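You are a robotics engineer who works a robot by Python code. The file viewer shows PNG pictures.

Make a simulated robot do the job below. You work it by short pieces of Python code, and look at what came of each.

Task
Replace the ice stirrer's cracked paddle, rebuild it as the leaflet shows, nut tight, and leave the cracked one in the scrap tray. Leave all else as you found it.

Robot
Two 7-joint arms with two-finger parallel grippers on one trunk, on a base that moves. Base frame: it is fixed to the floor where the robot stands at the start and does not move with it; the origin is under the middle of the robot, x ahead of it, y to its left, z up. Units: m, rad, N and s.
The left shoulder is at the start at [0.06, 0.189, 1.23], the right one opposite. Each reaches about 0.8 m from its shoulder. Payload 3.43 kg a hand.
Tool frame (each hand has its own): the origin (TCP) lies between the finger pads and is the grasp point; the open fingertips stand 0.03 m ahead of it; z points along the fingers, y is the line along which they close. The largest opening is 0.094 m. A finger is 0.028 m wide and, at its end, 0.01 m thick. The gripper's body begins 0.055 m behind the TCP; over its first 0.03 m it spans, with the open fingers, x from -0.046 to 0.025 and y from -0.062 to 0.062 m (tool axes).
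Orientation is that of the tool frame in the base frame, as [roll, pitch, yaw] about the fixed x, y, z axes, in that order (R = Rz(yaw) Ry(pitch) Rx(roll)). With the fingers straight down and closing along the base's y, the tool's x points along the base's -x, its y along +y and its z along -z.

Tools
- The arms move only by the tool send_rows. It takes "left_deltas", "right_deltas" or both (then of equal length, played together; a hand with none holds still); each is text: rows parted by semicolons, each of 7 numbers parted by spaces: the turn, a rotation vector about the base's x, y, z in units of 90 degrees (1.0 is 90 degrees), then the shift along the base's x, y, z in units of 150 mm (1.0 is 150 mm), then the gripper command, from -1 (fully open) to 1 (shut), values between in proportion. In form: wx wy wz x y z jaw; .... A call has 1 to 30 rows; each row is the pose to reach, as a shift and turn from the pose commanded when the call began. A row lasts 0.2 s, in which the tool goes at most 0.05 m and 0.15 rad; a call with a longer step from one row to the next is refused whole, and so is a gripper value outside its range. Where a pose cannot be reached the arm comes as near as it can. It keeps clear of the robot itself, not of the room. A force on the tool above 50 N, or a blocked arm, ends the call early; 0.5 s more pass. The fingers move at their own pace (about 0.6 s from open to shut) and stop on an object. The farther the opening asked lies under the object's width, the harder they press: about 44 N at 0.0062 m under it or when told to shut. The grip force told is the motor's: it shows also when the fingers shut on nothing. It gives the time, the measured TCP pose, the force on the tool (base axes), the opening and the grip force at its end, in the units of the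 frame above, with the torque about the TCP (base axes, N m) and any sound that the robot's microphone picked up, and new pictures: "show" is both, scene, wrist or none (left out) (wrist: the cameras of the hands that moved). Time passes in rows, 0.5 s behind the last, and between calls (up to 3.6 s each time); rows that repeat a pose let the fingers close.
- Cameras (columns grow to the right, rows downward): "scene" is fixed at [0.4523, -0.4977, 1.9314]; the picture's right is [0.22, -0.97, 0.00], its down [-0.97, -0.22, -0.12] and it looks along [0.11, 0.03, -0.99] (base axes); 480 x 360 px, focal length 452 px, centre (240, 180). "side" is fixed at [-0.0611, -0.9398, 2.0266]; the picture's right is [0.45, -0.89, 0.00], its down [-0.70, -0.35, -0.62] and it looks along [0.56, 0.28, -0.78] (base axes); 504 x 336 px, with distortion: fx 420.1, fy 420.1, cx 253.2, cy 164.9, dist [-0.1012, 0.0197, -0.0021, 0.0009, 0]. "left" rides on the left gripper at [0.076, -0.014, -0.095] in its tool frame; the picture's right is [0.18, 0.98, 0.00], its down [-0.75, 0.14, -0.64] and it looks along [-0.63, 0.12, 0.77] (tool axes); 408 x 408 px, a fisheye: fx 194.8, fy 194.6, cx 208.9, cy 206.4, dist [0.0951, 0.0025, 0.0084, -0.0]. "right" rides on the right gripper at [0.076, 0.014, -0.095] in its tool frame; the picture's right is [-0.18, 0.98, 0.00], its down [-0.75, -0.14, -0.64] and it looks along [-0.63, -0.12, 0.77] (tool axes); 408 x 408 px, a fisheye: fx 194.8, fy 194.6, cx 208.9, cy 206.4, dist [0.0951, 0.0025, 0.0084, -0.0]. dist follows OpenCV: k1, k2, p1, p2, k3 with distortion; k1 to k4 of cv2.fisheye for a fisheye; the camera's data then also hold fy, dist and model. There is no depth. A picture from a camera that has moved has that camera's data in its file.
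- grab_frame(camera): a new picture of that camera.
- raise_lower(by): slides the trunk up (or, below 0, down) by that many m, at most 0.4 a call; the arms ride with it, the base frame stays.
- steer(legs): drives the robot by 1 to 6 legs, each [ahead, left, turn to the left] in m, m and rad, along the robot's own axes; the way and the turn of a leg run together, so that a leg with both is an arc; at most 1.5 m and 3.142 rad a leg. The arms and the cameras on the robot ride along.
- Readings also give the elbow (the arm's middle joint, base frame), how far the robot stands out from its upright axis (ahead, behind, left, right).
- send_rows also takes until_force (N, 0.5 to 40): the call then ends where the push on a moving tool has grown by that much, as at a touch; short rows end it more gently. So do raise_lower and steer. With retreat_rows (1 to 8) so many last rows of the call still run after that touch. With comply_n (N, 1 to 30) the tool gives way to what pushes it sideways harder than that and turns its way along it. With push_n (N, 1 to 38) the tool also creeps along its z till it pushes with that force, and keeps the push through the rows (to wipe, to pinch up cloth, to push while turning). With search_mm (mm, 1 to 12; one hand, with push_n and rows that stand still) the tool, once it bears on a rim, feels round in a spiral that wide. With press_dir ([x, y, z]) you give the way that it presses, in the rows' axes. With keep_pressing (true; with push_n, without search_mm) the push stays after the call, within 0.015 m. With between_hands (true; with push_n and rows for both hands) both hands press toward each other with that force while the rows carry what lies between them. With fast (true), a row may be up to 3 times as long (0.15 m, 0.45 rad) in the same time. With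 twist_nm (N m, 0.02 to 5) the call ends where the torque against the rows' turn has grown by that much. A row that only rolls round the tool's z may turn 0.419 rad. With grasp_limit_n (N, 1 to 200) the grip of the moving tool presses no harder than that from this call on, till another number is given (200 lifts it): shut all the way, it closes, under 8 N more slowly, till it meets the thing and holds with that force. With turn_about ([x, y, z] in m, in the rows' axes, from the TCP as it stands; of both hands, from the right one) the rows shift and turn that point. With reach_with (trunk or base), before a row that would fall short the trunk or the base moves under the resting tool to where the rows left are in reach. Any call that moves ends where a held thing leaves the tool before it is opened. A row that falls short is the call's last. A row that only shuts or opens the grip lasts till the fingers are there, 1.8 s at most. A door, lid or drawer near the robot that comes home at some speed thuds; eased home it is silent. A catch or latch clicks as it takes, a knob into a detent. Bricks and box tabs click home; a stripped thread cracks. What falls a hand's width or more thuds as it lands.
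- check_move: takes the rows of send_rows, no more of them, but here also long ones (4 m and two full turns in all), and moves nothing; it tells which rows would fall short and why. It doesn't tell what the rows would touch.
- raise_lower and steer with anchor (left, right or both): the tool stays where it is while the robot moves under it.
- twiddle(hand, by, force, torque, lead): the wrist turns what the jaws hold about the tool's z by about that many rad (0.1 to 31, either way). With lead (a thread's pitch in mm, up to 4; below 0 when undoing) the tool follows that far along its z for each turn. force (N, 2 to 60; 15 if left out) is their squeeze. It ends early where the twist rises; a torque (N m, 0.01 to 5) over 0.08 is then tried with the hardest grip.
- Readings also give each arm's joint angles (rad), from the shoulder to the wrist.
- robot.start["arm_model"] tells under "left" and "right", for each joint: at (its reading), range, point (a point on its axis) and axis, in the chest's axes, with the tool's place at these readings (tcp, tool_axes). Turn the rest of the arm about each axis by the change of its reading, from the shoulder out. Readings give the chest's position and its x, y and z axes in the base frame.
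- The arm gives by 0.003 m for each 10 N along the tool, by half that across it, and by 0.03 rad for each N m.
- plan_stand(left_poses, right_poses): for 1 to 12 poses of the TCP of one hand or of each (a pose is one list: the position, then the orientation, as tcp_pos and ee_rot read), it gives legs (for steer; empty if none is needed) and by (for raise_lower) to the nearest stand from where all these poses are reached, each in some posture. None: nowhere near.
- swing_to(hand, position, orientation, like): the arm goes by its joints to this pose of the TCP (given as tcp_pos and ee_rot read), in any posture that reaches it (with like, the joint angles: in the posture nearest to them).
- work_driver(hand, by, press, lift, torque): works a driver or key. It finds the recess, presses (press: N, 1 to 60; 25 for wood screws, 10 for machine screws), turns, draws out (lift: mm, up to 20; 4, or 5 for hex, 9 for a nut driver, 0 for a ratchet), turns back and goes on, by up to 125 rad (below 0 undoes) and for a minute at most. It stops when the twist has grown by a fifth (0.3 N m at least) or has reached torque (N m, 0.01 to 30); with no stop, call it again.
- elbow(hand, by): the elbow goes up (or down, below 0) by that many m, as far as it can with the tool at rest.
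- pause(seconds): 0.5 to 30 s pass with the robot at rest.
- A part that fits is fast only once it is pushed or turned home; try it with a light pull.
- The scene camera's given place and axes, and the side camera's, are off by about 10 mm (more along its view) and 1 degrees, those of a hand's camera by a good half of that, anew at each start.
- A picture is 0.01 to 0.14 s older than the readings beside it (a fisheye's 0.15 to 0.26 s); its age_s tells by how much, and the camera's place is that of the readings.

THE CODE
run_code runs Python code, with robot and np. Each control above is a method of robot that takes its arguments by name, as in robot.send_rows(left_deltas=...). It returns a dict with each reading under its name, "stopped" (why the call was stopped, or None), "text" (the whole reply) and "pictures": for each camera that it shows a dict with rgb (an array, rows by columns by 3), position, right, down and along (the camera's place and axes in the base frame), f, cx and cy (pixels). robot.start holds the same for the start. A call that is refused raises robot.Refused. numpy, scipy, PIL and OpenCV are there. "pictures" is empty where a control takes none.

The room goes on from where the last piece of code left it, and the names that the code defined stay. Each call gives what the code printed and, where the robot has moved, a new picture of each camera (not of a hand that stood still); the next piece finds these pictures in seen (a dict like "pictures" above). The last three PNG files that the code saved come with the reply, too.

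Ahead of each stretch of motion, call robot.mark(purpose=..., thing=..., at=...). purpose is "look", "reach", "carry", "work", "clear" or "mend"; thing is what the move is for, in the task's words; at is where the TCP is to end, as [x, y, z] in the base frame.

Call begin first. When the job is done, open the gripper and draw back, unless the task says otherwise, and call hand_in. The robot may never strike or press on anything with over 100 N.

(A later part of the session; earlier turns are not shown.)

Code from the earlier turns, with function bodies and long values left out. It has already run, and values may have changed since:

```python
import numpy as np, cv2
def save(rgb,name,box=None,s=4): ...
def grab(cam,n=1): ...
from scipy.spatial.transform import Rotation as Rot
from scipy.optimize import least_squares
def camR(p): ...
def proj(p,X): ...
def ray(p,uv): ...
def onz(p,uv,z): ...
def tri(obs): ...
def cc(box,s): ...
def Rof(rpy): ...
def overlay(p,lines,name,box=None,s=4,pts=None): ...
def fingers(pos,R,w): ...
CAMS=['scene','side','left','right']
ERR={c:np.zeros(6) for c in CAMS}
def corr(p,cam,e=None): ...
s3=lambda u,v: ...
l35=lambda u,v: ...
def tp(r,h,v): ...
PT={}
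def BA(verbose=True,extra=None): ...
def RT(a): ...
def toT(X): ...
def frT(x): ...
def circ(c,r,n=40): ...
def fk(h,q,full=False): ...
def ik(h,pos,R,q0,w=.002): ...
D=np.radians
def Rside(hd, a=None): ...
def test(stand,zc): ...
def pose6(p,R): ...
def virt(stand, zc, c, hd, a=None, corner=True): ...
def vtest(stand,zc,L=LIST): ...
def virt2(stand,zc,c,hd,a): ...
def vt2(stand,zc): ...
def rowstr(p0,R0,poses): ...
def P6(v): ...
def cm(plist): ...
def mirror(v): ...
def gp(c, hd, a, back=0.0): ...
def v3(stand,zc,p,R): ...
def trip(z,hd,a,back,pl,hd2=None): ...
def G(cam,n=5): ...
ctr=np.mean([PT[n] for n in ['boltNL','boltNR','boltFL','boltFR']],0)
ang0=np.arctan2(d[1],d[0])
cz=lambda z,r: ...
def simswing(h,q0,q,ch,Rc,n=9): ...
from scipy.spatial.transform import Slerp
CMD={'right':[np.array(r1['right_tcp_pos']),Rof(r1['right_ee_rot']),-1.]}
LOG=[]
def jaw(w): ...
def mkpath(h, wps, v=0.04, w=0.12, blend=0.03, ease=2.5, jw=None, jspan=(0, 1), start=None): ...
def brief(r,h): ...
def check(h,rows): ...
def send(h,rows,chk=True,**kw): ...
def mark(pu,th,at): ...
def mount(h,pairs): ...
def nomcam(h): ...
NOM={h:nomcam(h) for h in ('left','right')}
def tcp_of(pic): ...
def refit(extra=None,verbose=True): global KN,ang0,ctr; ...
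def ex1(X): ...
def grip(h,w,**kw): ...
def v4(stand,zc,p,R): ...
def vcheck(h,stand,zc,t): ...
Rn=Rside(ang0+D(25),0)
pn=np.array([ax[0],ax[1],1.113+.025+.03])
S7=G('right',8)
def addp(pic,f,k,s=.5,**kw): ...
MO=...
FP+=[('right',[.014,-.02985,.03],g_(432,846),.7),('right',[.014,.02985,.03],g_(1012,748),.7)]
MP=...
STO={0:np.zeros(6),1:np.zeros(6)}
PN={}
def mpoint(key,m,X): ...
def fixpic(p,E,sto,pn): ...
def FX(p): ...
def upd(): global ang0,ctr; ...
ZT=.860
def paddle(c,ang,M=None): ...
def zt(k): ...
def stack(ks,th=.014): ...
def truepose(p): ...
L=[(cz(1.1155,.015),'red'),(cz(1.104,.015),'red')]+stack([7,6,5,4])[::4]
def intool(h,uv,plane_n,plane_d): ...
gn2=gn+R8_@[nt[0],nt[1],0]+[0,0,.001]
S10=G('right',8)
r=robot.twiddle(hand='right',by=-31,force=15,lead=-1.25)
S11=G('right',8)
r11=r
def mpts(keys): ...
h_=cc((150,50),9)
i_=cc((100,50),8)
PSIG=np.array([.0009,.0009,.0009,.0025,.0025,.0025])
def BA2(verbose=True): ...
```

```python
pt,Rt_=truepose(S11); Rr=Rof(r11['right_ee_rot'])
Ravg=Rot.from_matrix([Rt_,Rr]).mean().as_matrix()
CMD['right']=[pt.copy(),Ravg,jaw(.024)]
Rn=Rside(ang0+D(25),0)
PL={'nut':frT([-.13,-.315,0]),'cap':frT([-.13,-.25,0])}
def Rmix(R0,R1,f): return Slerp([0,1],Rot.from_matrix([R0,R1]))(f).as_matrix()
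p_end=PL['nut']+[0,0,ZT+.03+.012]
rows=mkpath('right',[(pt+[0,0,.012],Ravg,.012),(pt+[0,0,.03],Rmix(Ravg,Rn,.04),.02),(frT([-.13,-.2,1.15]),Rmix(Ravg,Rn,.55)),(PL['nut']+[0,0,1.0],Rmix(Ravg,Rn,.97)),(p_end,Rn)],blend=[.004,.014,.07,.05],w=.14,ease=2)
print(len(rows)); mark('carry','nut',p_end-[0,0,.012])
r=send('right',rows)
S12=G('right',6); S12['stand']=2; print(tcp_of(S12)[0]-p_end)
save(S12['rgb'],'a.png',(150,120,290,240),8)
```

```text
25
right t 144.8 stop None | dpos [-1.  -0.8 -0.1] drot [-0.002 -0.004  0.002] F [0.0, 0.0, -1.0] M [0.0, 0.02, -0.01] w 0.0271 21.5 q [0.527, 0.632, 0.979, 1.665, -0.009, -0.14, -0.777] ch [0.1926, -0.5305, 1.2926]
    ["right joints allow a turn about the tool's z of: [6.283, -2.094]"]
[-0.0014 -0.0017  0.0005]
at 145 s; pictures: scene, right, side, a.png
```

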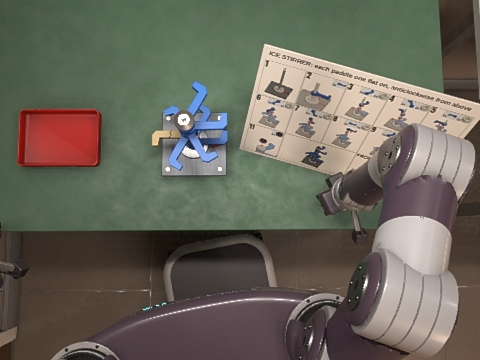

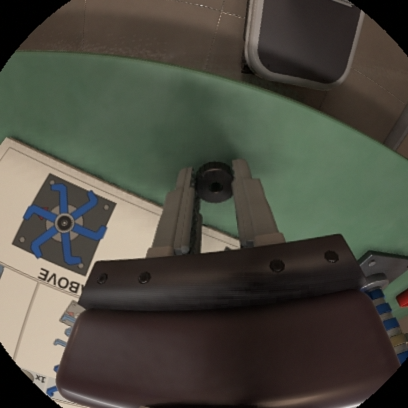

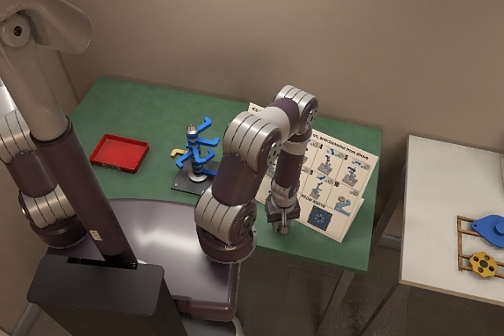

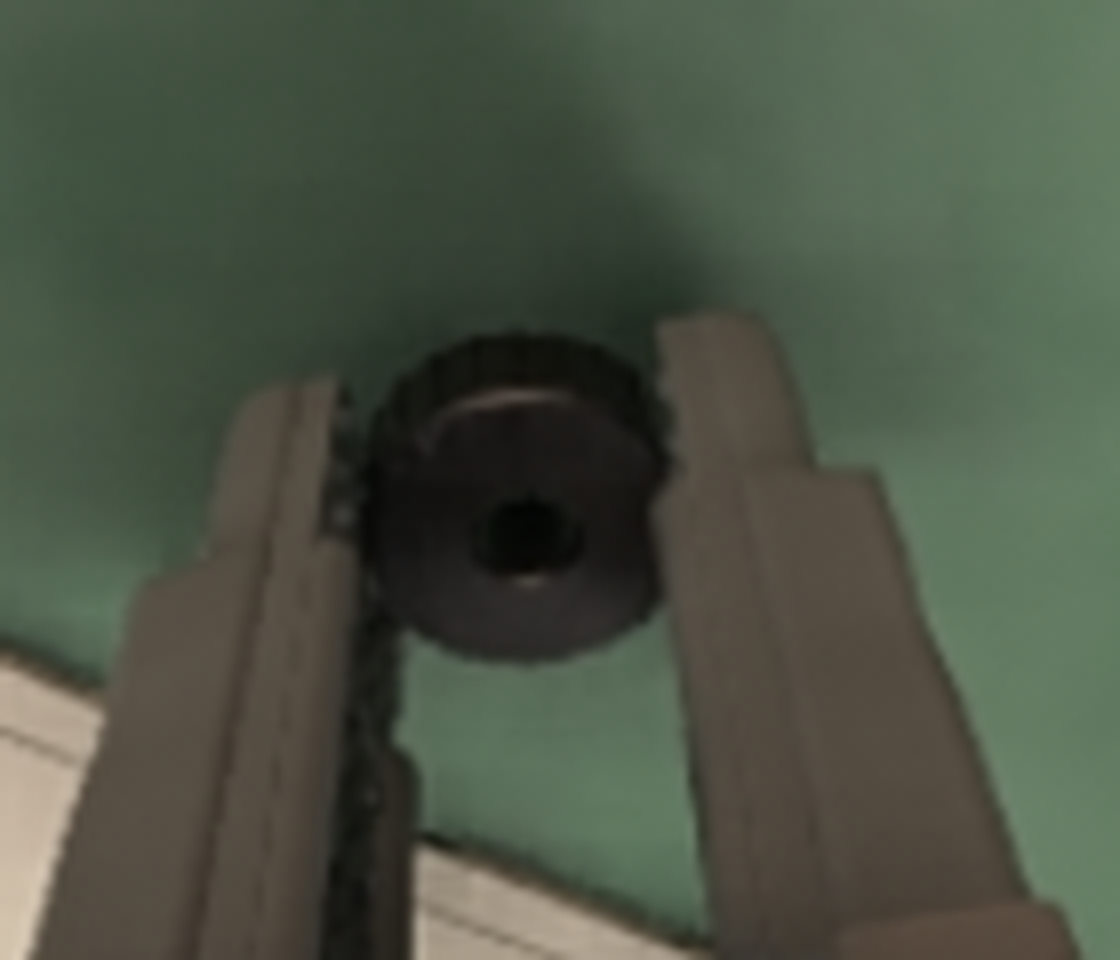

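```python
save(S12['rgb'][::-1,::-1].copy(),'b.png',(280,110,408,250),7)
tgt=p_end-[0,0,.013]
rows=[(p_end+(tgt-p_end)*k/7,Rn,CMD['right'][2]) for k in range(1,8)]
r=send('right',rows,chk=False,until_force=2.5); print(r['text'].split('chest axes')[1])
S13=G('right',6); S13['stand']=2; print(tcp_of(S13)[0]-p_end)
save(S13['rgb'],'a.png',(150,120,290,240),8)
```

```text
right t 146.7 stop stopped in row 7 (right hand): the force on the tool changed by as much as was asked; the commanded pose now lies on the row's line, as far along as the tool got | dpos [-0.1 -1.9  4.4] drot [-0.    -0.003  0.002] F [0.7, 0.1, 0.3] M [-0.02, 0.01, -0.01] w 0.0271 21.2 q [0.525, 0.663, 0.983, 1.639, -0.007, -0.145, -0.775] ch [0.1928, -0.5305, 1.2926]
    ["right joints allow a turn about the tool's z of: [6.283, -5.061]", "stopped in row 7 (right hand): the force on the tool changed by as much as was asked; the commanded pose now lies on the row's line, as far along as the tool got"]
STOPPED: command pose reset to the reading
: [[0.9232, 0.3843, -0.0013], [-0.3843, 0.9232, 0.0001], [0.0013, 0.0004, 1.0]]
stopped in row 7 (right hand): the force on the tool changed by as much as was asked; the commanded pose now lies on the row's line, as far along as the tool got
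[-0.0001 -0.0012 -0.0085]
at 147 s; pictures: scene, right, side, b.png, a.png
```

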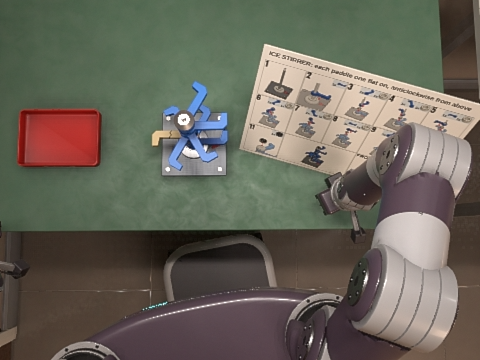

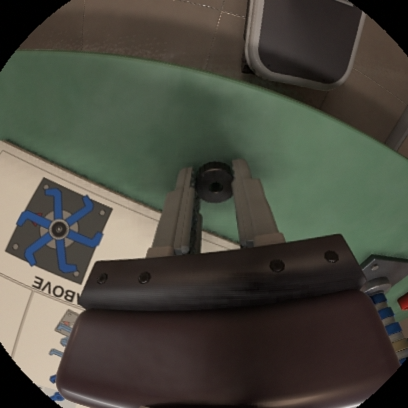

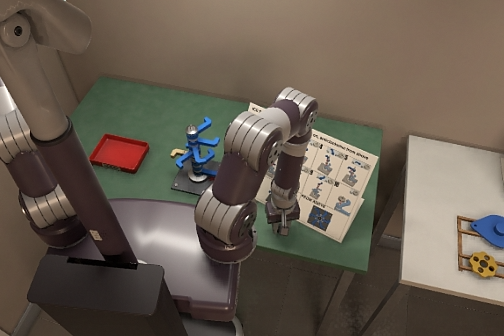

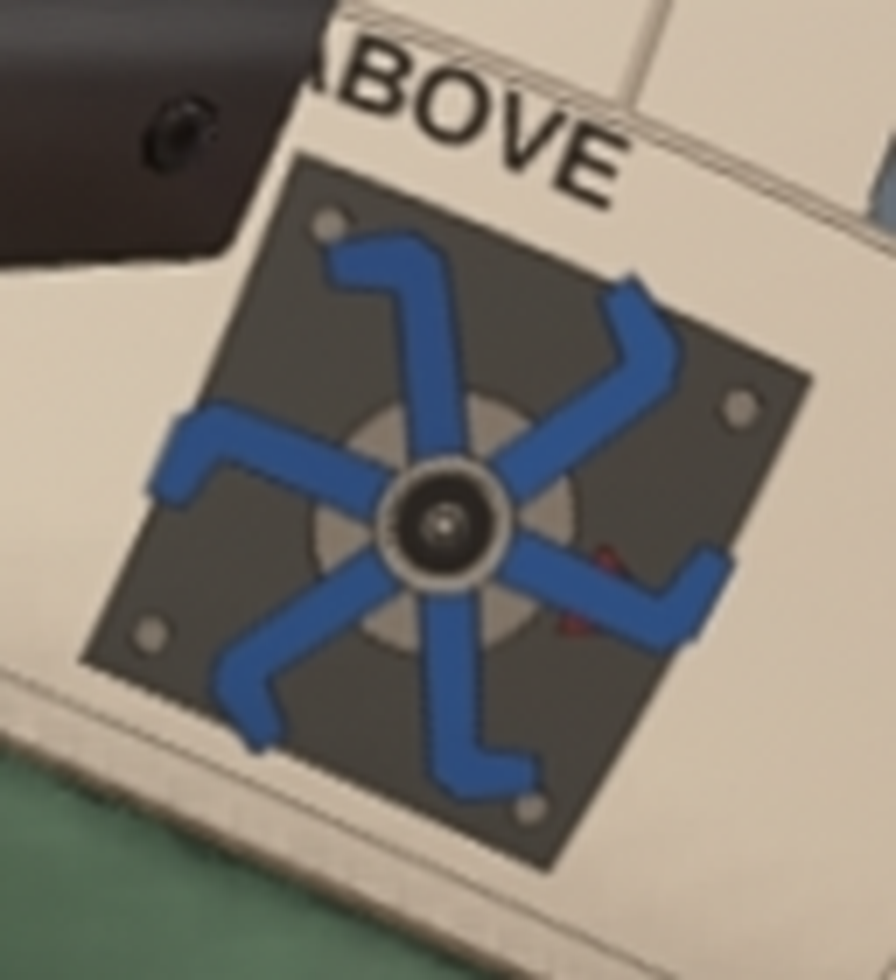

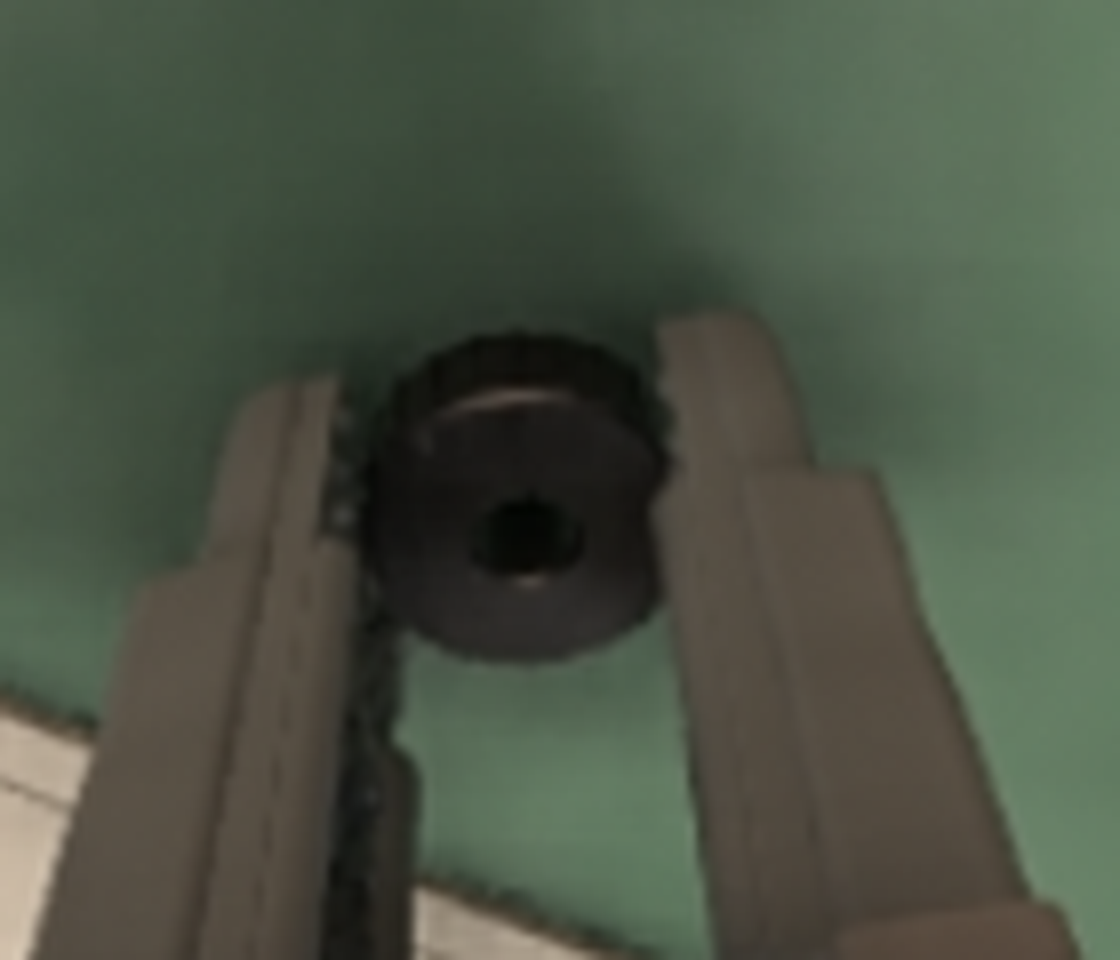

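```python
CMD['right']=[p_end-[0,0,.0086],Rn.copy(),CMD['right'][2]]
PICK={'nut':(CMD['right'][0].copy(),Rn.copy())}
def send(h,rows,chk=True,**kw):
    if chk and not check(h,rows): raise RuntimeError('not in reach')
    while rows:
        n=len(rows) if len(rows)<=30 else 30
        part,rows=rows[:n],rows[n:]; c0=list(CMD[h])
        r=robot.send_rows(**{h+'_deltas':rowstr(c0[0],c0[1],part)},**kw)
        CMD[h]=[part[-1][0].copy(),part[-1][1].copy(),part[-1][2]]
        if r['stopped']:
            m=(np.array(r[h+'_tcp_pos'])+tcp_of(G(h,1))[0])/2-BIAS[h]; pl=[tuple(c0)]+part; best=None
            for a,b in zip(pl[:-1],pl[1:]):
                d=b[0]-a[0]; t=np.clip((m-a[0])@d/(d@d+1e-12),0,1); q=a[0]+t*d; e=np.linalg.norm(q-m)
                if best is None or e<best[0]: best=(e,q,Rmix(a[1],b[1],t),b[2])
            CMD[h]=[best[1],best[2],best[3]]; brief(r,h); print('STOPPED at',best[1],'off line',best[0]); break
        LOG.append((h,CMD[h][0].copy(),CMD[h][1].copy(),{k:v for k,v in r.items() if k!='pictures'}))
        brief(r,h)
    return r
BIAS={'left':np.zeros(3),'right':np.zeros(3)}
def hold(h,w,n=2): return [(CMD[h][0].copy(),CMD[h][1],jaw(w))]*n
def after(rows): return [rows[-1][0],rows[-1][1],rows[-1][2]]
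def snap(h,n=6,name='a.png',box=(150,120,290,240),s=8,L=[]):
    p=G(h,n); p['stand']=2; p['cmd']=(CMD[h][0].copy(),CMD[h][1].copy()); print('cam-cmd',np.round((tcp_of(p)[0]-CMD[h][0])*1000,1),np.round(Rot.from_matrix(tcp_of(p)[1]@CMD[h][1].T).as_rotvec(),4))
    if name: overlay(CP(p),L,name,box,s)
    return p
def CP(p):
    # calibrated camera at the commanded pose
    h=p['cam']; q=corr(NOM[h],h); pos,R=p['cmd']; o=dict(q); o['position']=pos+R@q['position']; o['right'],o['down'],o['along']=camR(q)@R.T; o['rgb']=p['rgb']; return o
mark('clear','nut',CMD['right'][0]+[0,0,.05])
r=send('right',hold('right',.045,1),chk=False)
Rc_=Rside(ang0+D(-10),0); gc=ctr+[0,0,1.084+.03]
mark('reach','cap under the nut',gc)
p0=CMD['right'][0]
rows=mkpath('right',[(p0+[0,0,.06],Rn,.03),(frT([-.12,-.2,1.17]),Rmix(Rn,Rc_,.6)),(ctr+[0,0,1.172],Rc_),(gc,Rc_,.02)],blend=[.03,.08,.025],jw=jaw(.056)); print(len(rows))
r=send('right',rows)
S14=snap('right',L=[(cz(1.094,.019),'lime'),(cz(1.104,.009),'lime'),(cz(1.115,.003),'red')]+stack([7,4])[::4]+fingers(gc,Rc_,.056))
```

```text
right t 147.3 stop None | dpos [-0.2 -1.8  0.4] drot [-0.001 -0.001  0.002] F [-0.6, 0.0, 0.3] M [0.03, 0.0, -0.02] w 0.0454 0.1 q [0.525, 0.661, 0.981, 1.639, -0.003, -0.143, -0.778] ch [0.1926, -0.5304, 1.2926]
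    ['left_mean force: [-0.05, 0.12, -0.65]', 'right_mean force: [-0.01, -0.24, 0.04]', "right joints allow a turn about the tool's z of: [6.283, -5.061]"]
19
right t 152.6 stop None | dpos [-1.1 -2.1  0. ] drot [0.001 0.002 0.001] F [0.6, 0.0, 0.0] M [0.02, 0.02, -0.02] w 0.0556 0.1 q [-0.379, 0.579, 0.291, 1.571, 0.005, 0.702, 0.731] ch [0.1922, -0.5283, 1.2951]
    ["right joints allow a turn about the tool's z of: [2.269, -3.665]"]
cam-cmd [-0.5 -1.  -0.3] [-0.0012  0.0036  0.0015]
at 153 s; pictures: scene, right, side, a.png
```

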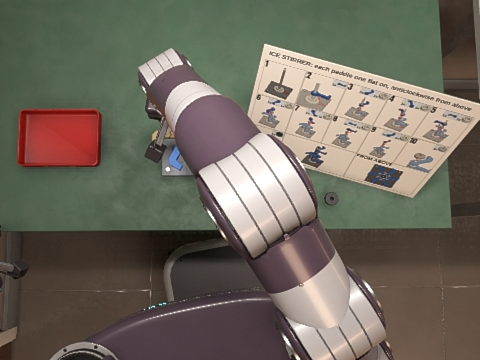

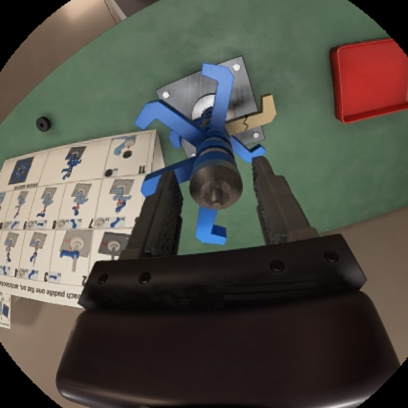

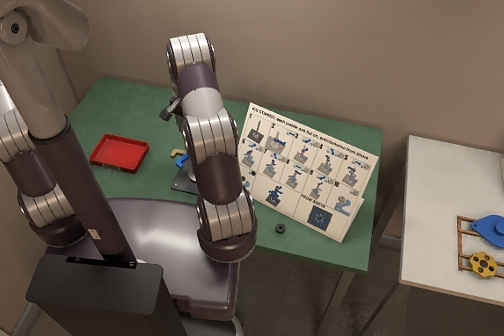

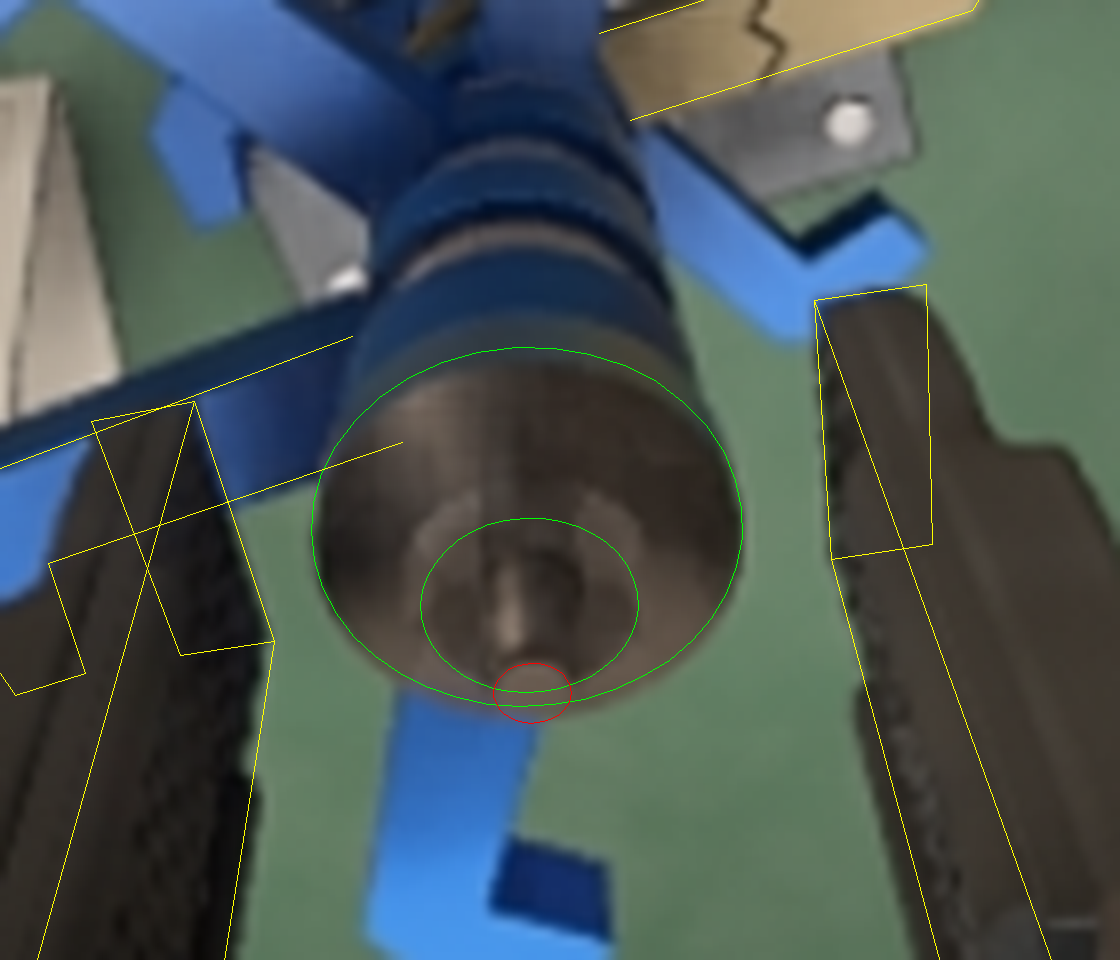

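```python
SHAFT={'cap':(gc.copy(),Rc_.copy())}
mark('carry','cap under the nut',PL['cap']+[0,0,ZT+.0325])
r=send('right',hold('right',.032,2),chk=False)
print(r['right_mean force'])
IMG={'cap_on':snap('right',name=None)}
p_end=PL['cap']+[0,0,ZT+.0325+.008]
rows=mkpath('right',[(gc+[0,0,.036],Rc_,.014),(gc+[0,0,.06],Rc_,.025),(frT([-.13,-.2,1.15]),Rc_),(PL['cap']+[0,0,1.0],Rc_),(p_end,Rc_)],blend=[.002,.014,.07,.05],ease=2); print(len(rows))
if r['right_gripper_width']>.034 and np.abs(r['right_mean force']).max()<5:
    r=send('right',rows)
    IMG['cap_air']=snap('right')
    Sx=G('scene'); save(Sx['rgb'],'b.png',(160,95,210,145),16)
    save(G('side')['rgb'],'c.png',(175,110,215,160),16)
```

```text
right t 153.4 stop None | dpos [-1.  -1.8  0.1] drot [0.002 0.004 0.001] F [-0.9, 2.4, -0.4] M [0.08, 0.05, 0.02] w 0.0367 30.3 q [-0.377, 0.579, 0.291, 1.571, 0.007, 0.702, 0.726] ch [0.1915, -0.5281, 1.2959]
    ['left_mean force: [-0.13, 0.03, -0.38]', 'right_mean force: [-0.21, 1.85, -0.15]', "right joints allow a turn about the tool's z of: [2.269, -3.665]"]
[-0.21, 1.85, -0.15]
cam-cmd [-0.4 -0.7 -0.2] [0.0001 0.0046 0.0013]
18
right t 158.0 stop None | dpos [-0.6 -2.8 -0.6] drot [-0.004  0.002  0.001] F [0.7, 0.7, -2.1] M [0.01, 0.0, -0.01] w 0.0366 30.3 q [0.265, 0.794, 0.771, 1.836, 0.01, -0.26, 0.082] ch [0.1918, -0.5295, 1.298]
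    ["right joints allow a turn about the tool's z of: [2.793, -2.967]"]
cam-cmd [-0.7 -2.8 -0.8] [-0.0056  0.0003  0.0011]
at 158 s; pictures: scene, right, side, a.png, b.png, c.png
```

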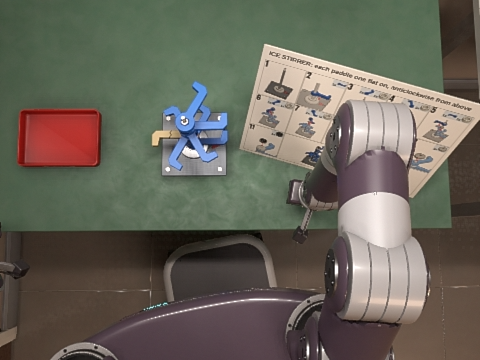

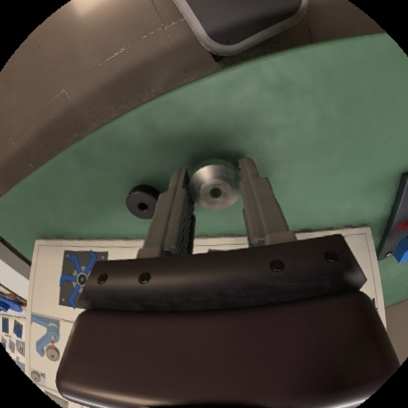

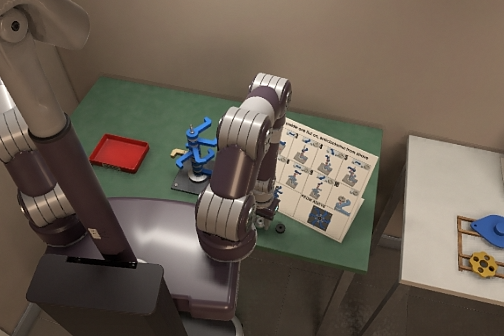

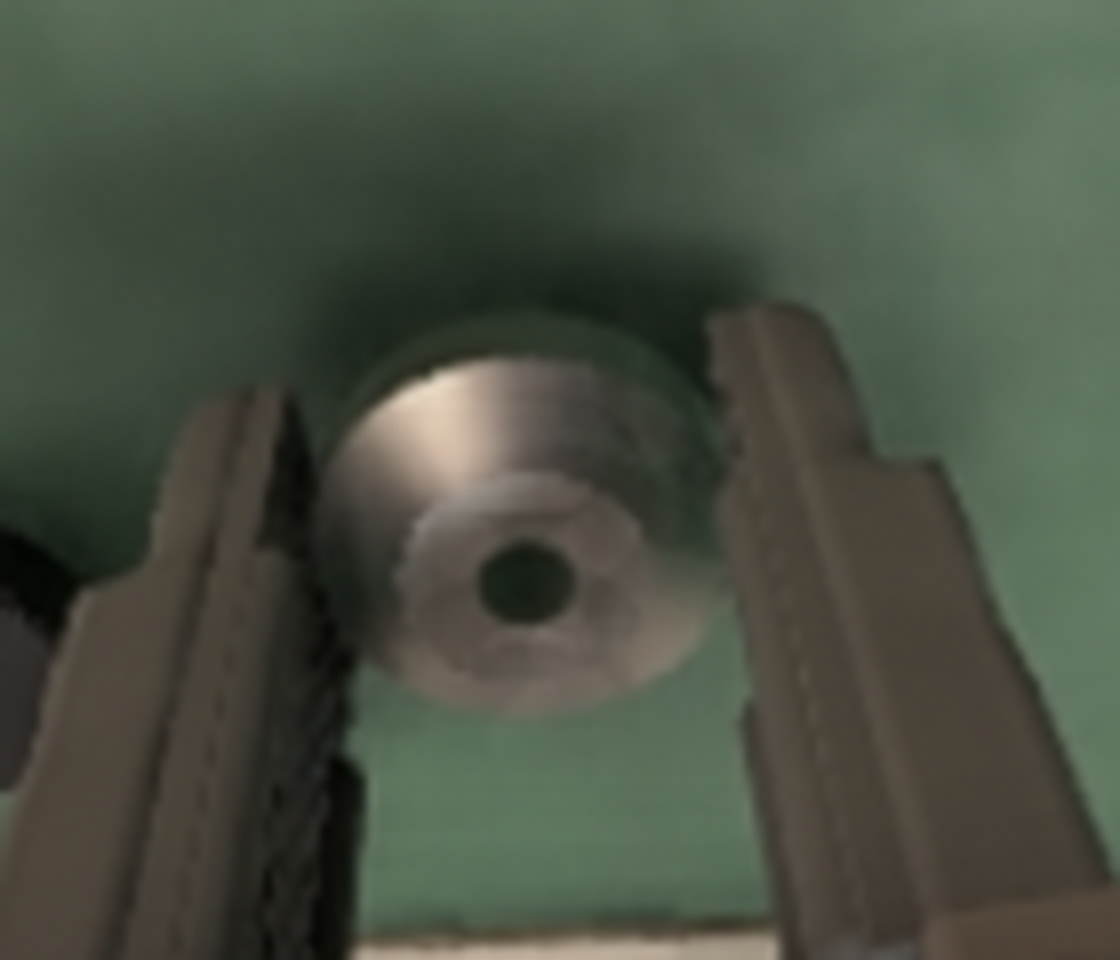

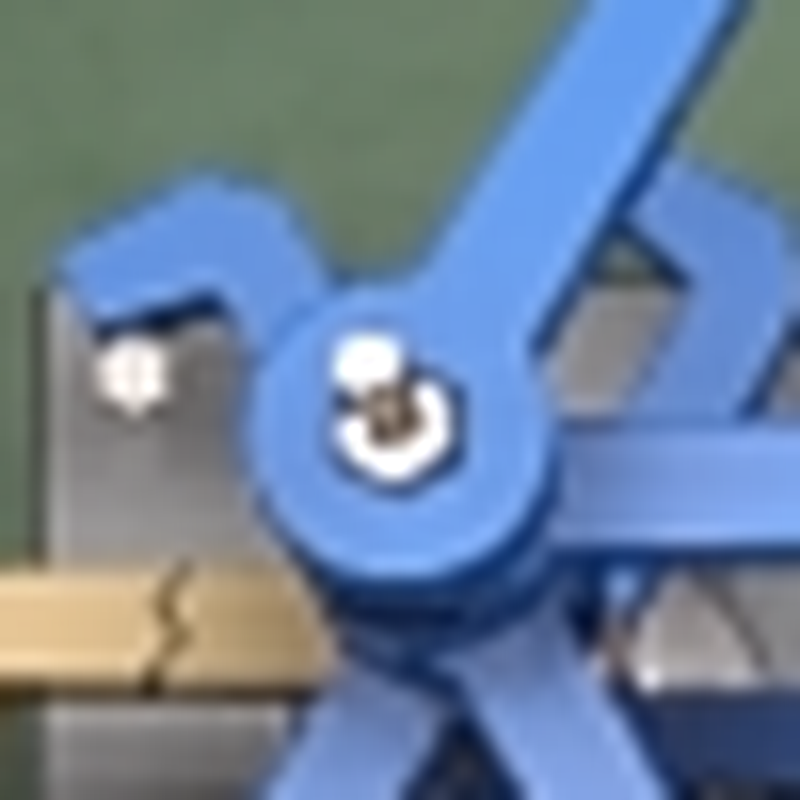

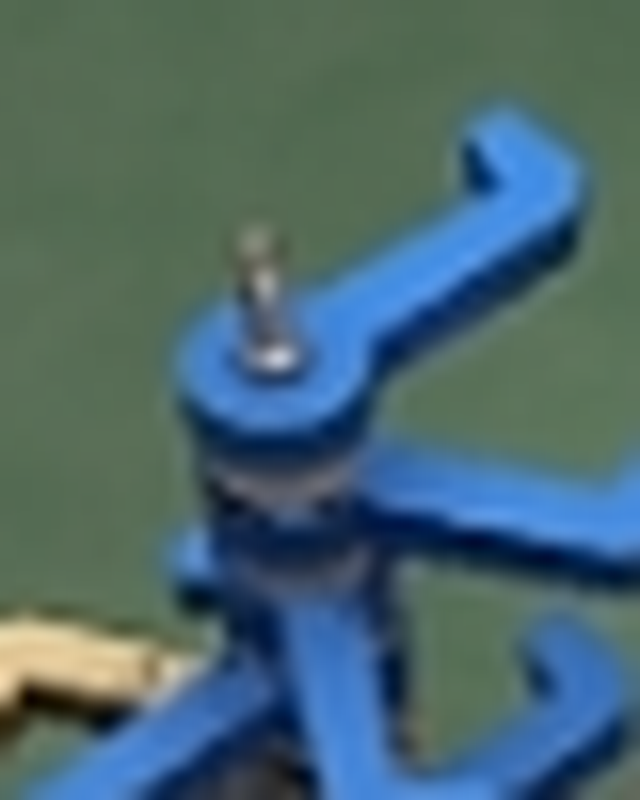

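```python
def down(h,dz,n=None,f=2.5,**kw):
    p0=CMD[h][0].copy(); n=n or max(2,int(round(abs(dz)/.002)))
    return send(h,[(p0+[0,0,-dz*k/n],CMD[h][1],CMD[h][2]) for k in range(1,n+1)],chk=False,until_force=f,**kw)
r=down('right',.012)
PICK['cap']=(CMD['right'][0].copy(),Rc_.copy()); print('fingertips at',CMD['right'][0][2]-.03)
assert r['stopped']
mark('clear','cap under the nut',CMD['right'][0]+[0,0,.05])
r=send('right',hold('right',.052,1),chk=False)
IMG['cap_tab']=snap('right',name='b.png')
AX=ctr+[0,.0003,0]
R8=Rside(ang0+D(-20),0); g8=AX+[0,0,1.0815-.014+.002+.03]
mark('reach','top paddle',g8)
p0=CMD['right'][0]
rows=mkpath('right',[(p0+[0,0,.06],Rc_,.03),(frT([-.12,-.17,1.17]),Rmix(Rc_,R8,.6)),(AX+[0,0,1.172],R8),(g8,R8,.02)],blend=[.03,.08,.025],jw=jaw(.054)); print(len(rows))
r=send('right',rows)
S15=snap('right',L=[(cz(1.115,.003),'red')]+stack([8])+stack([7,4])[::4]+fingers(g8,R8,.054))
```

```text
right t 159.9 stop stopped in row 6 (right hand): the force on the tool changed by as much as was asked; the commanded pose now lies on the row's line, as far along as the tool got | dpos [-1.6 -2.   0.4] drot [-0.004  0.002  0.001] F [0.5, -0.7, -1.4] M [0.0, 0.0, 0.01] w 0.0366 30.3 q [0.26, 0.831, 0.777, 1.805, 0.009, -0.271, 0.086] ch [0.1919, -0.5294, 1.298]
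    ["right joints allow a turn about the tool's z of: [2.793, -2.967]", "stopped in row 6 (right hand): the force on the tool changed by as much as was asked; the commanded pose now lies on the row's line, as far along as the tool got"]
STOPPED at [ 0.5541 -0.6486  0.8904] off line 0.0020071360191914085
fingertips at 0.8604173242998546
right t 160.6 stop None | dpos [-1.3 -2.4  0.5] drot [-0.004  0.002  0.001] F [-0.1, 1.1, 0.1] M [0.02, -0.01, -0.04] w 0.0514 0.0 q [0.262, 0.831, 0.775, 1.803, 0.009, -0.267, 0.084] ch [0.1915, -0.5295, 1.298]
    ['left_mean force: [0.1, 0.23, -0.24]', 'right_mean force: [-0.25, -0.12, -0.07]', "right joints allow a turn about the tool's z of: [2.793, -2.967]"]
cam-cmd [-0.6 -1.4 -0.3] [-0.0028  0.0022  0.0025]
19
right t 165.6 stop None | dpos [-0.4  0.4 -0.1] drot [-0.003 -0.001 -0.002] F [-0.7, 0.4, -0.5] M [-0.01, -0.01, 0.01] w 0.0534 0.1 q [-0.386, 0.665, 0.199, 1.632, -0.007, 0.646, 0.923] ch [0.1924, -0.5285, 1.2989]
    ["right joints allow a turn about the tool's z of: [2.094, -3.84]"]
cam-cmd [-1.5 -1.5  0.8] [-0.0049 -0.0019  0.0002]
at 166 s; pictures: scene, right, side, b.png, a.png
```

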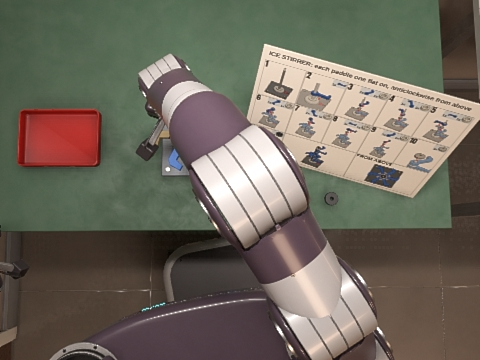

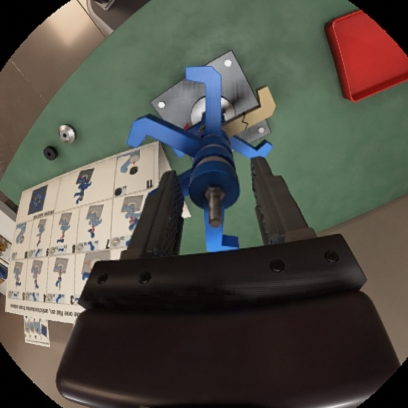

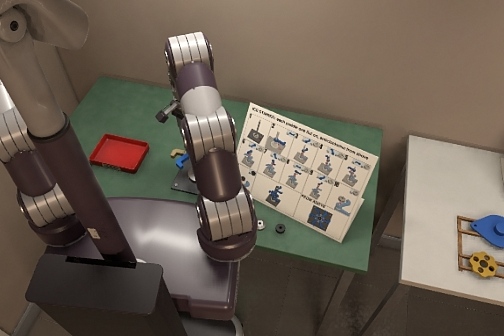

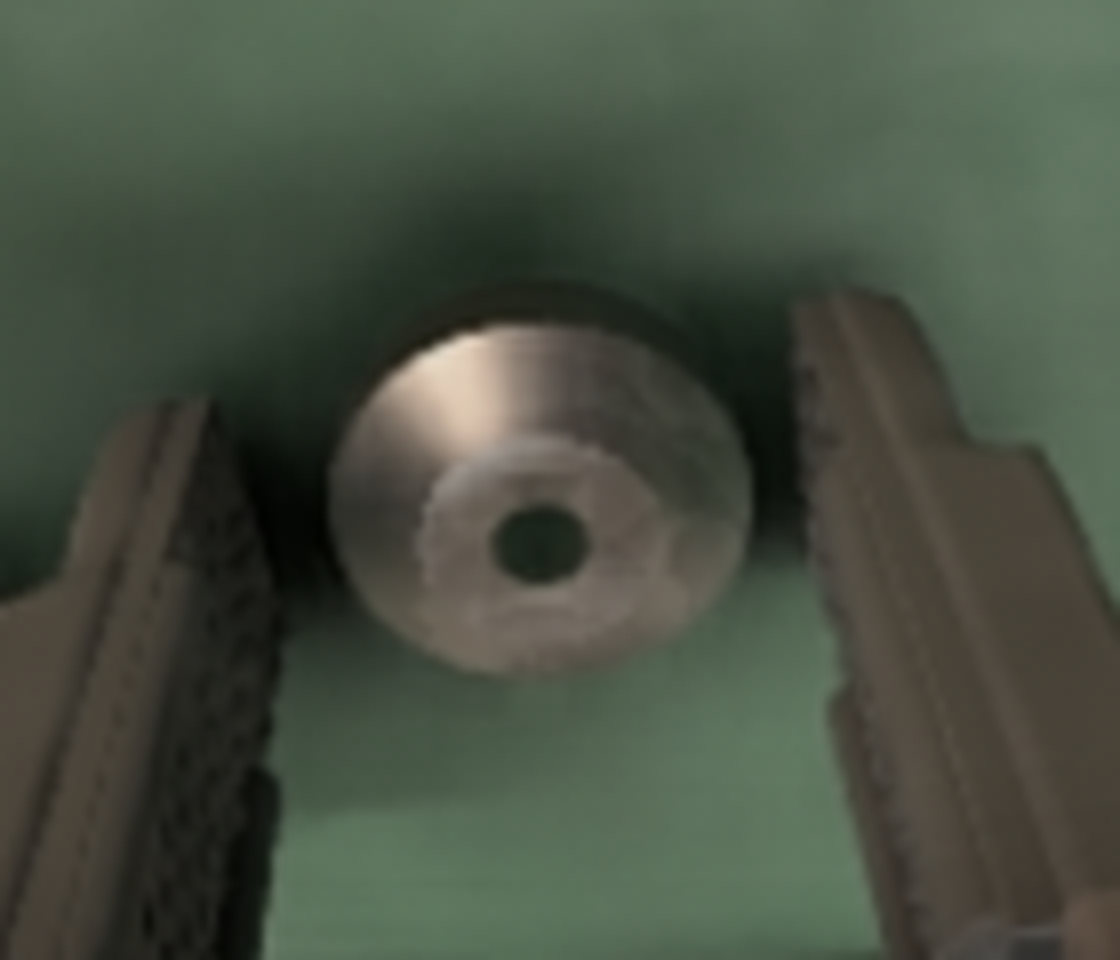

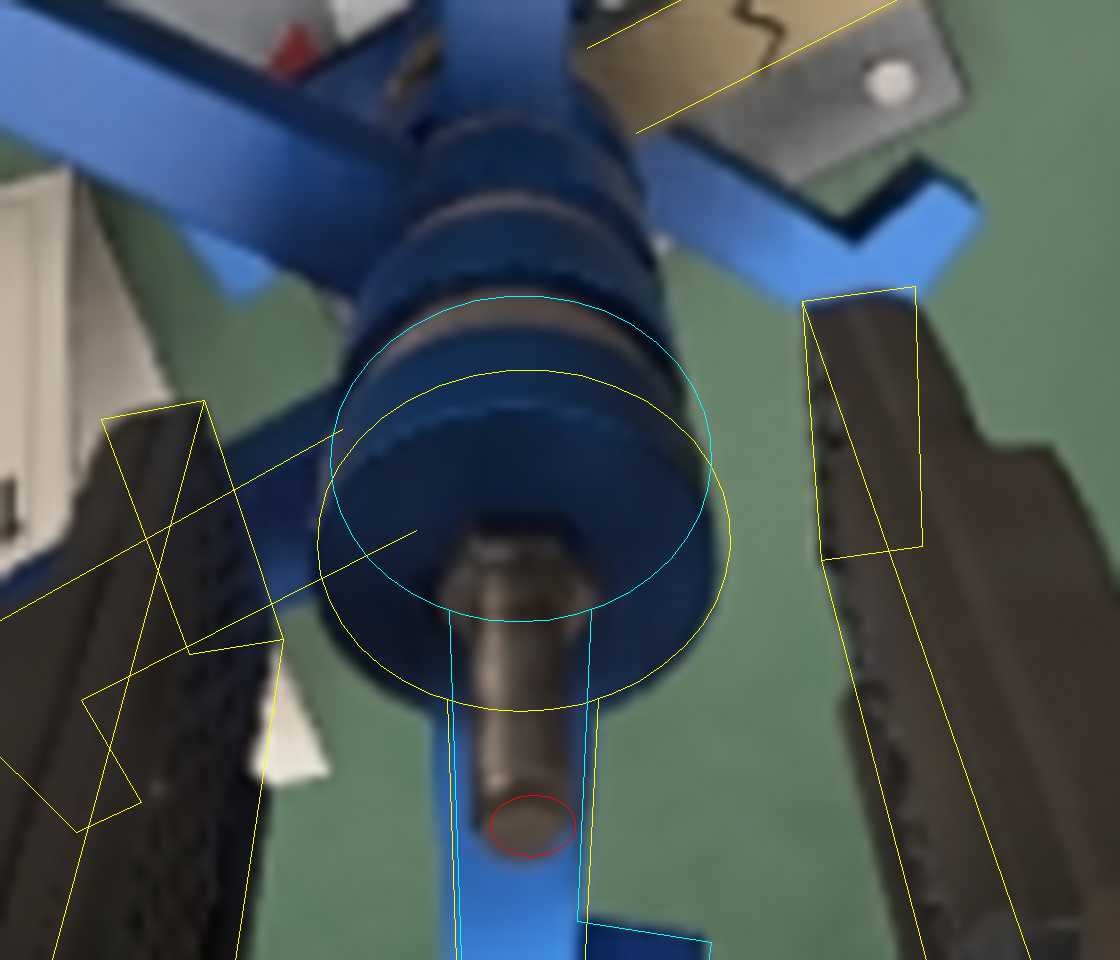

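```python
overlay(CP(S15),[],'a.png',(120,40,290,260),6,pts=mpts([(k,n) for k in(8,6,5,4,3) for n in 'ABCDE']+['boltNR','boltNL','boltFL','cornNR','cornNL','cornFL','leafBL','top']))
overlay(CP(S14),[],'b.png',(120,40,290,260),6,pts=mpts([(k,n) for k in(8,7,6,5,4,3) for n in 'ABCDE']+['boltNR','boltNL','boltFL','cornNR','cornNL','cornFL','leafBL','top']))
overlay(FX(Sx),stack([8,7,6])[::4]+[cz(1.115,.003)],'c.png',(150,75,240,180),10)
```

```text
at 166 s; pictures: a.png, b.png, c.png
```

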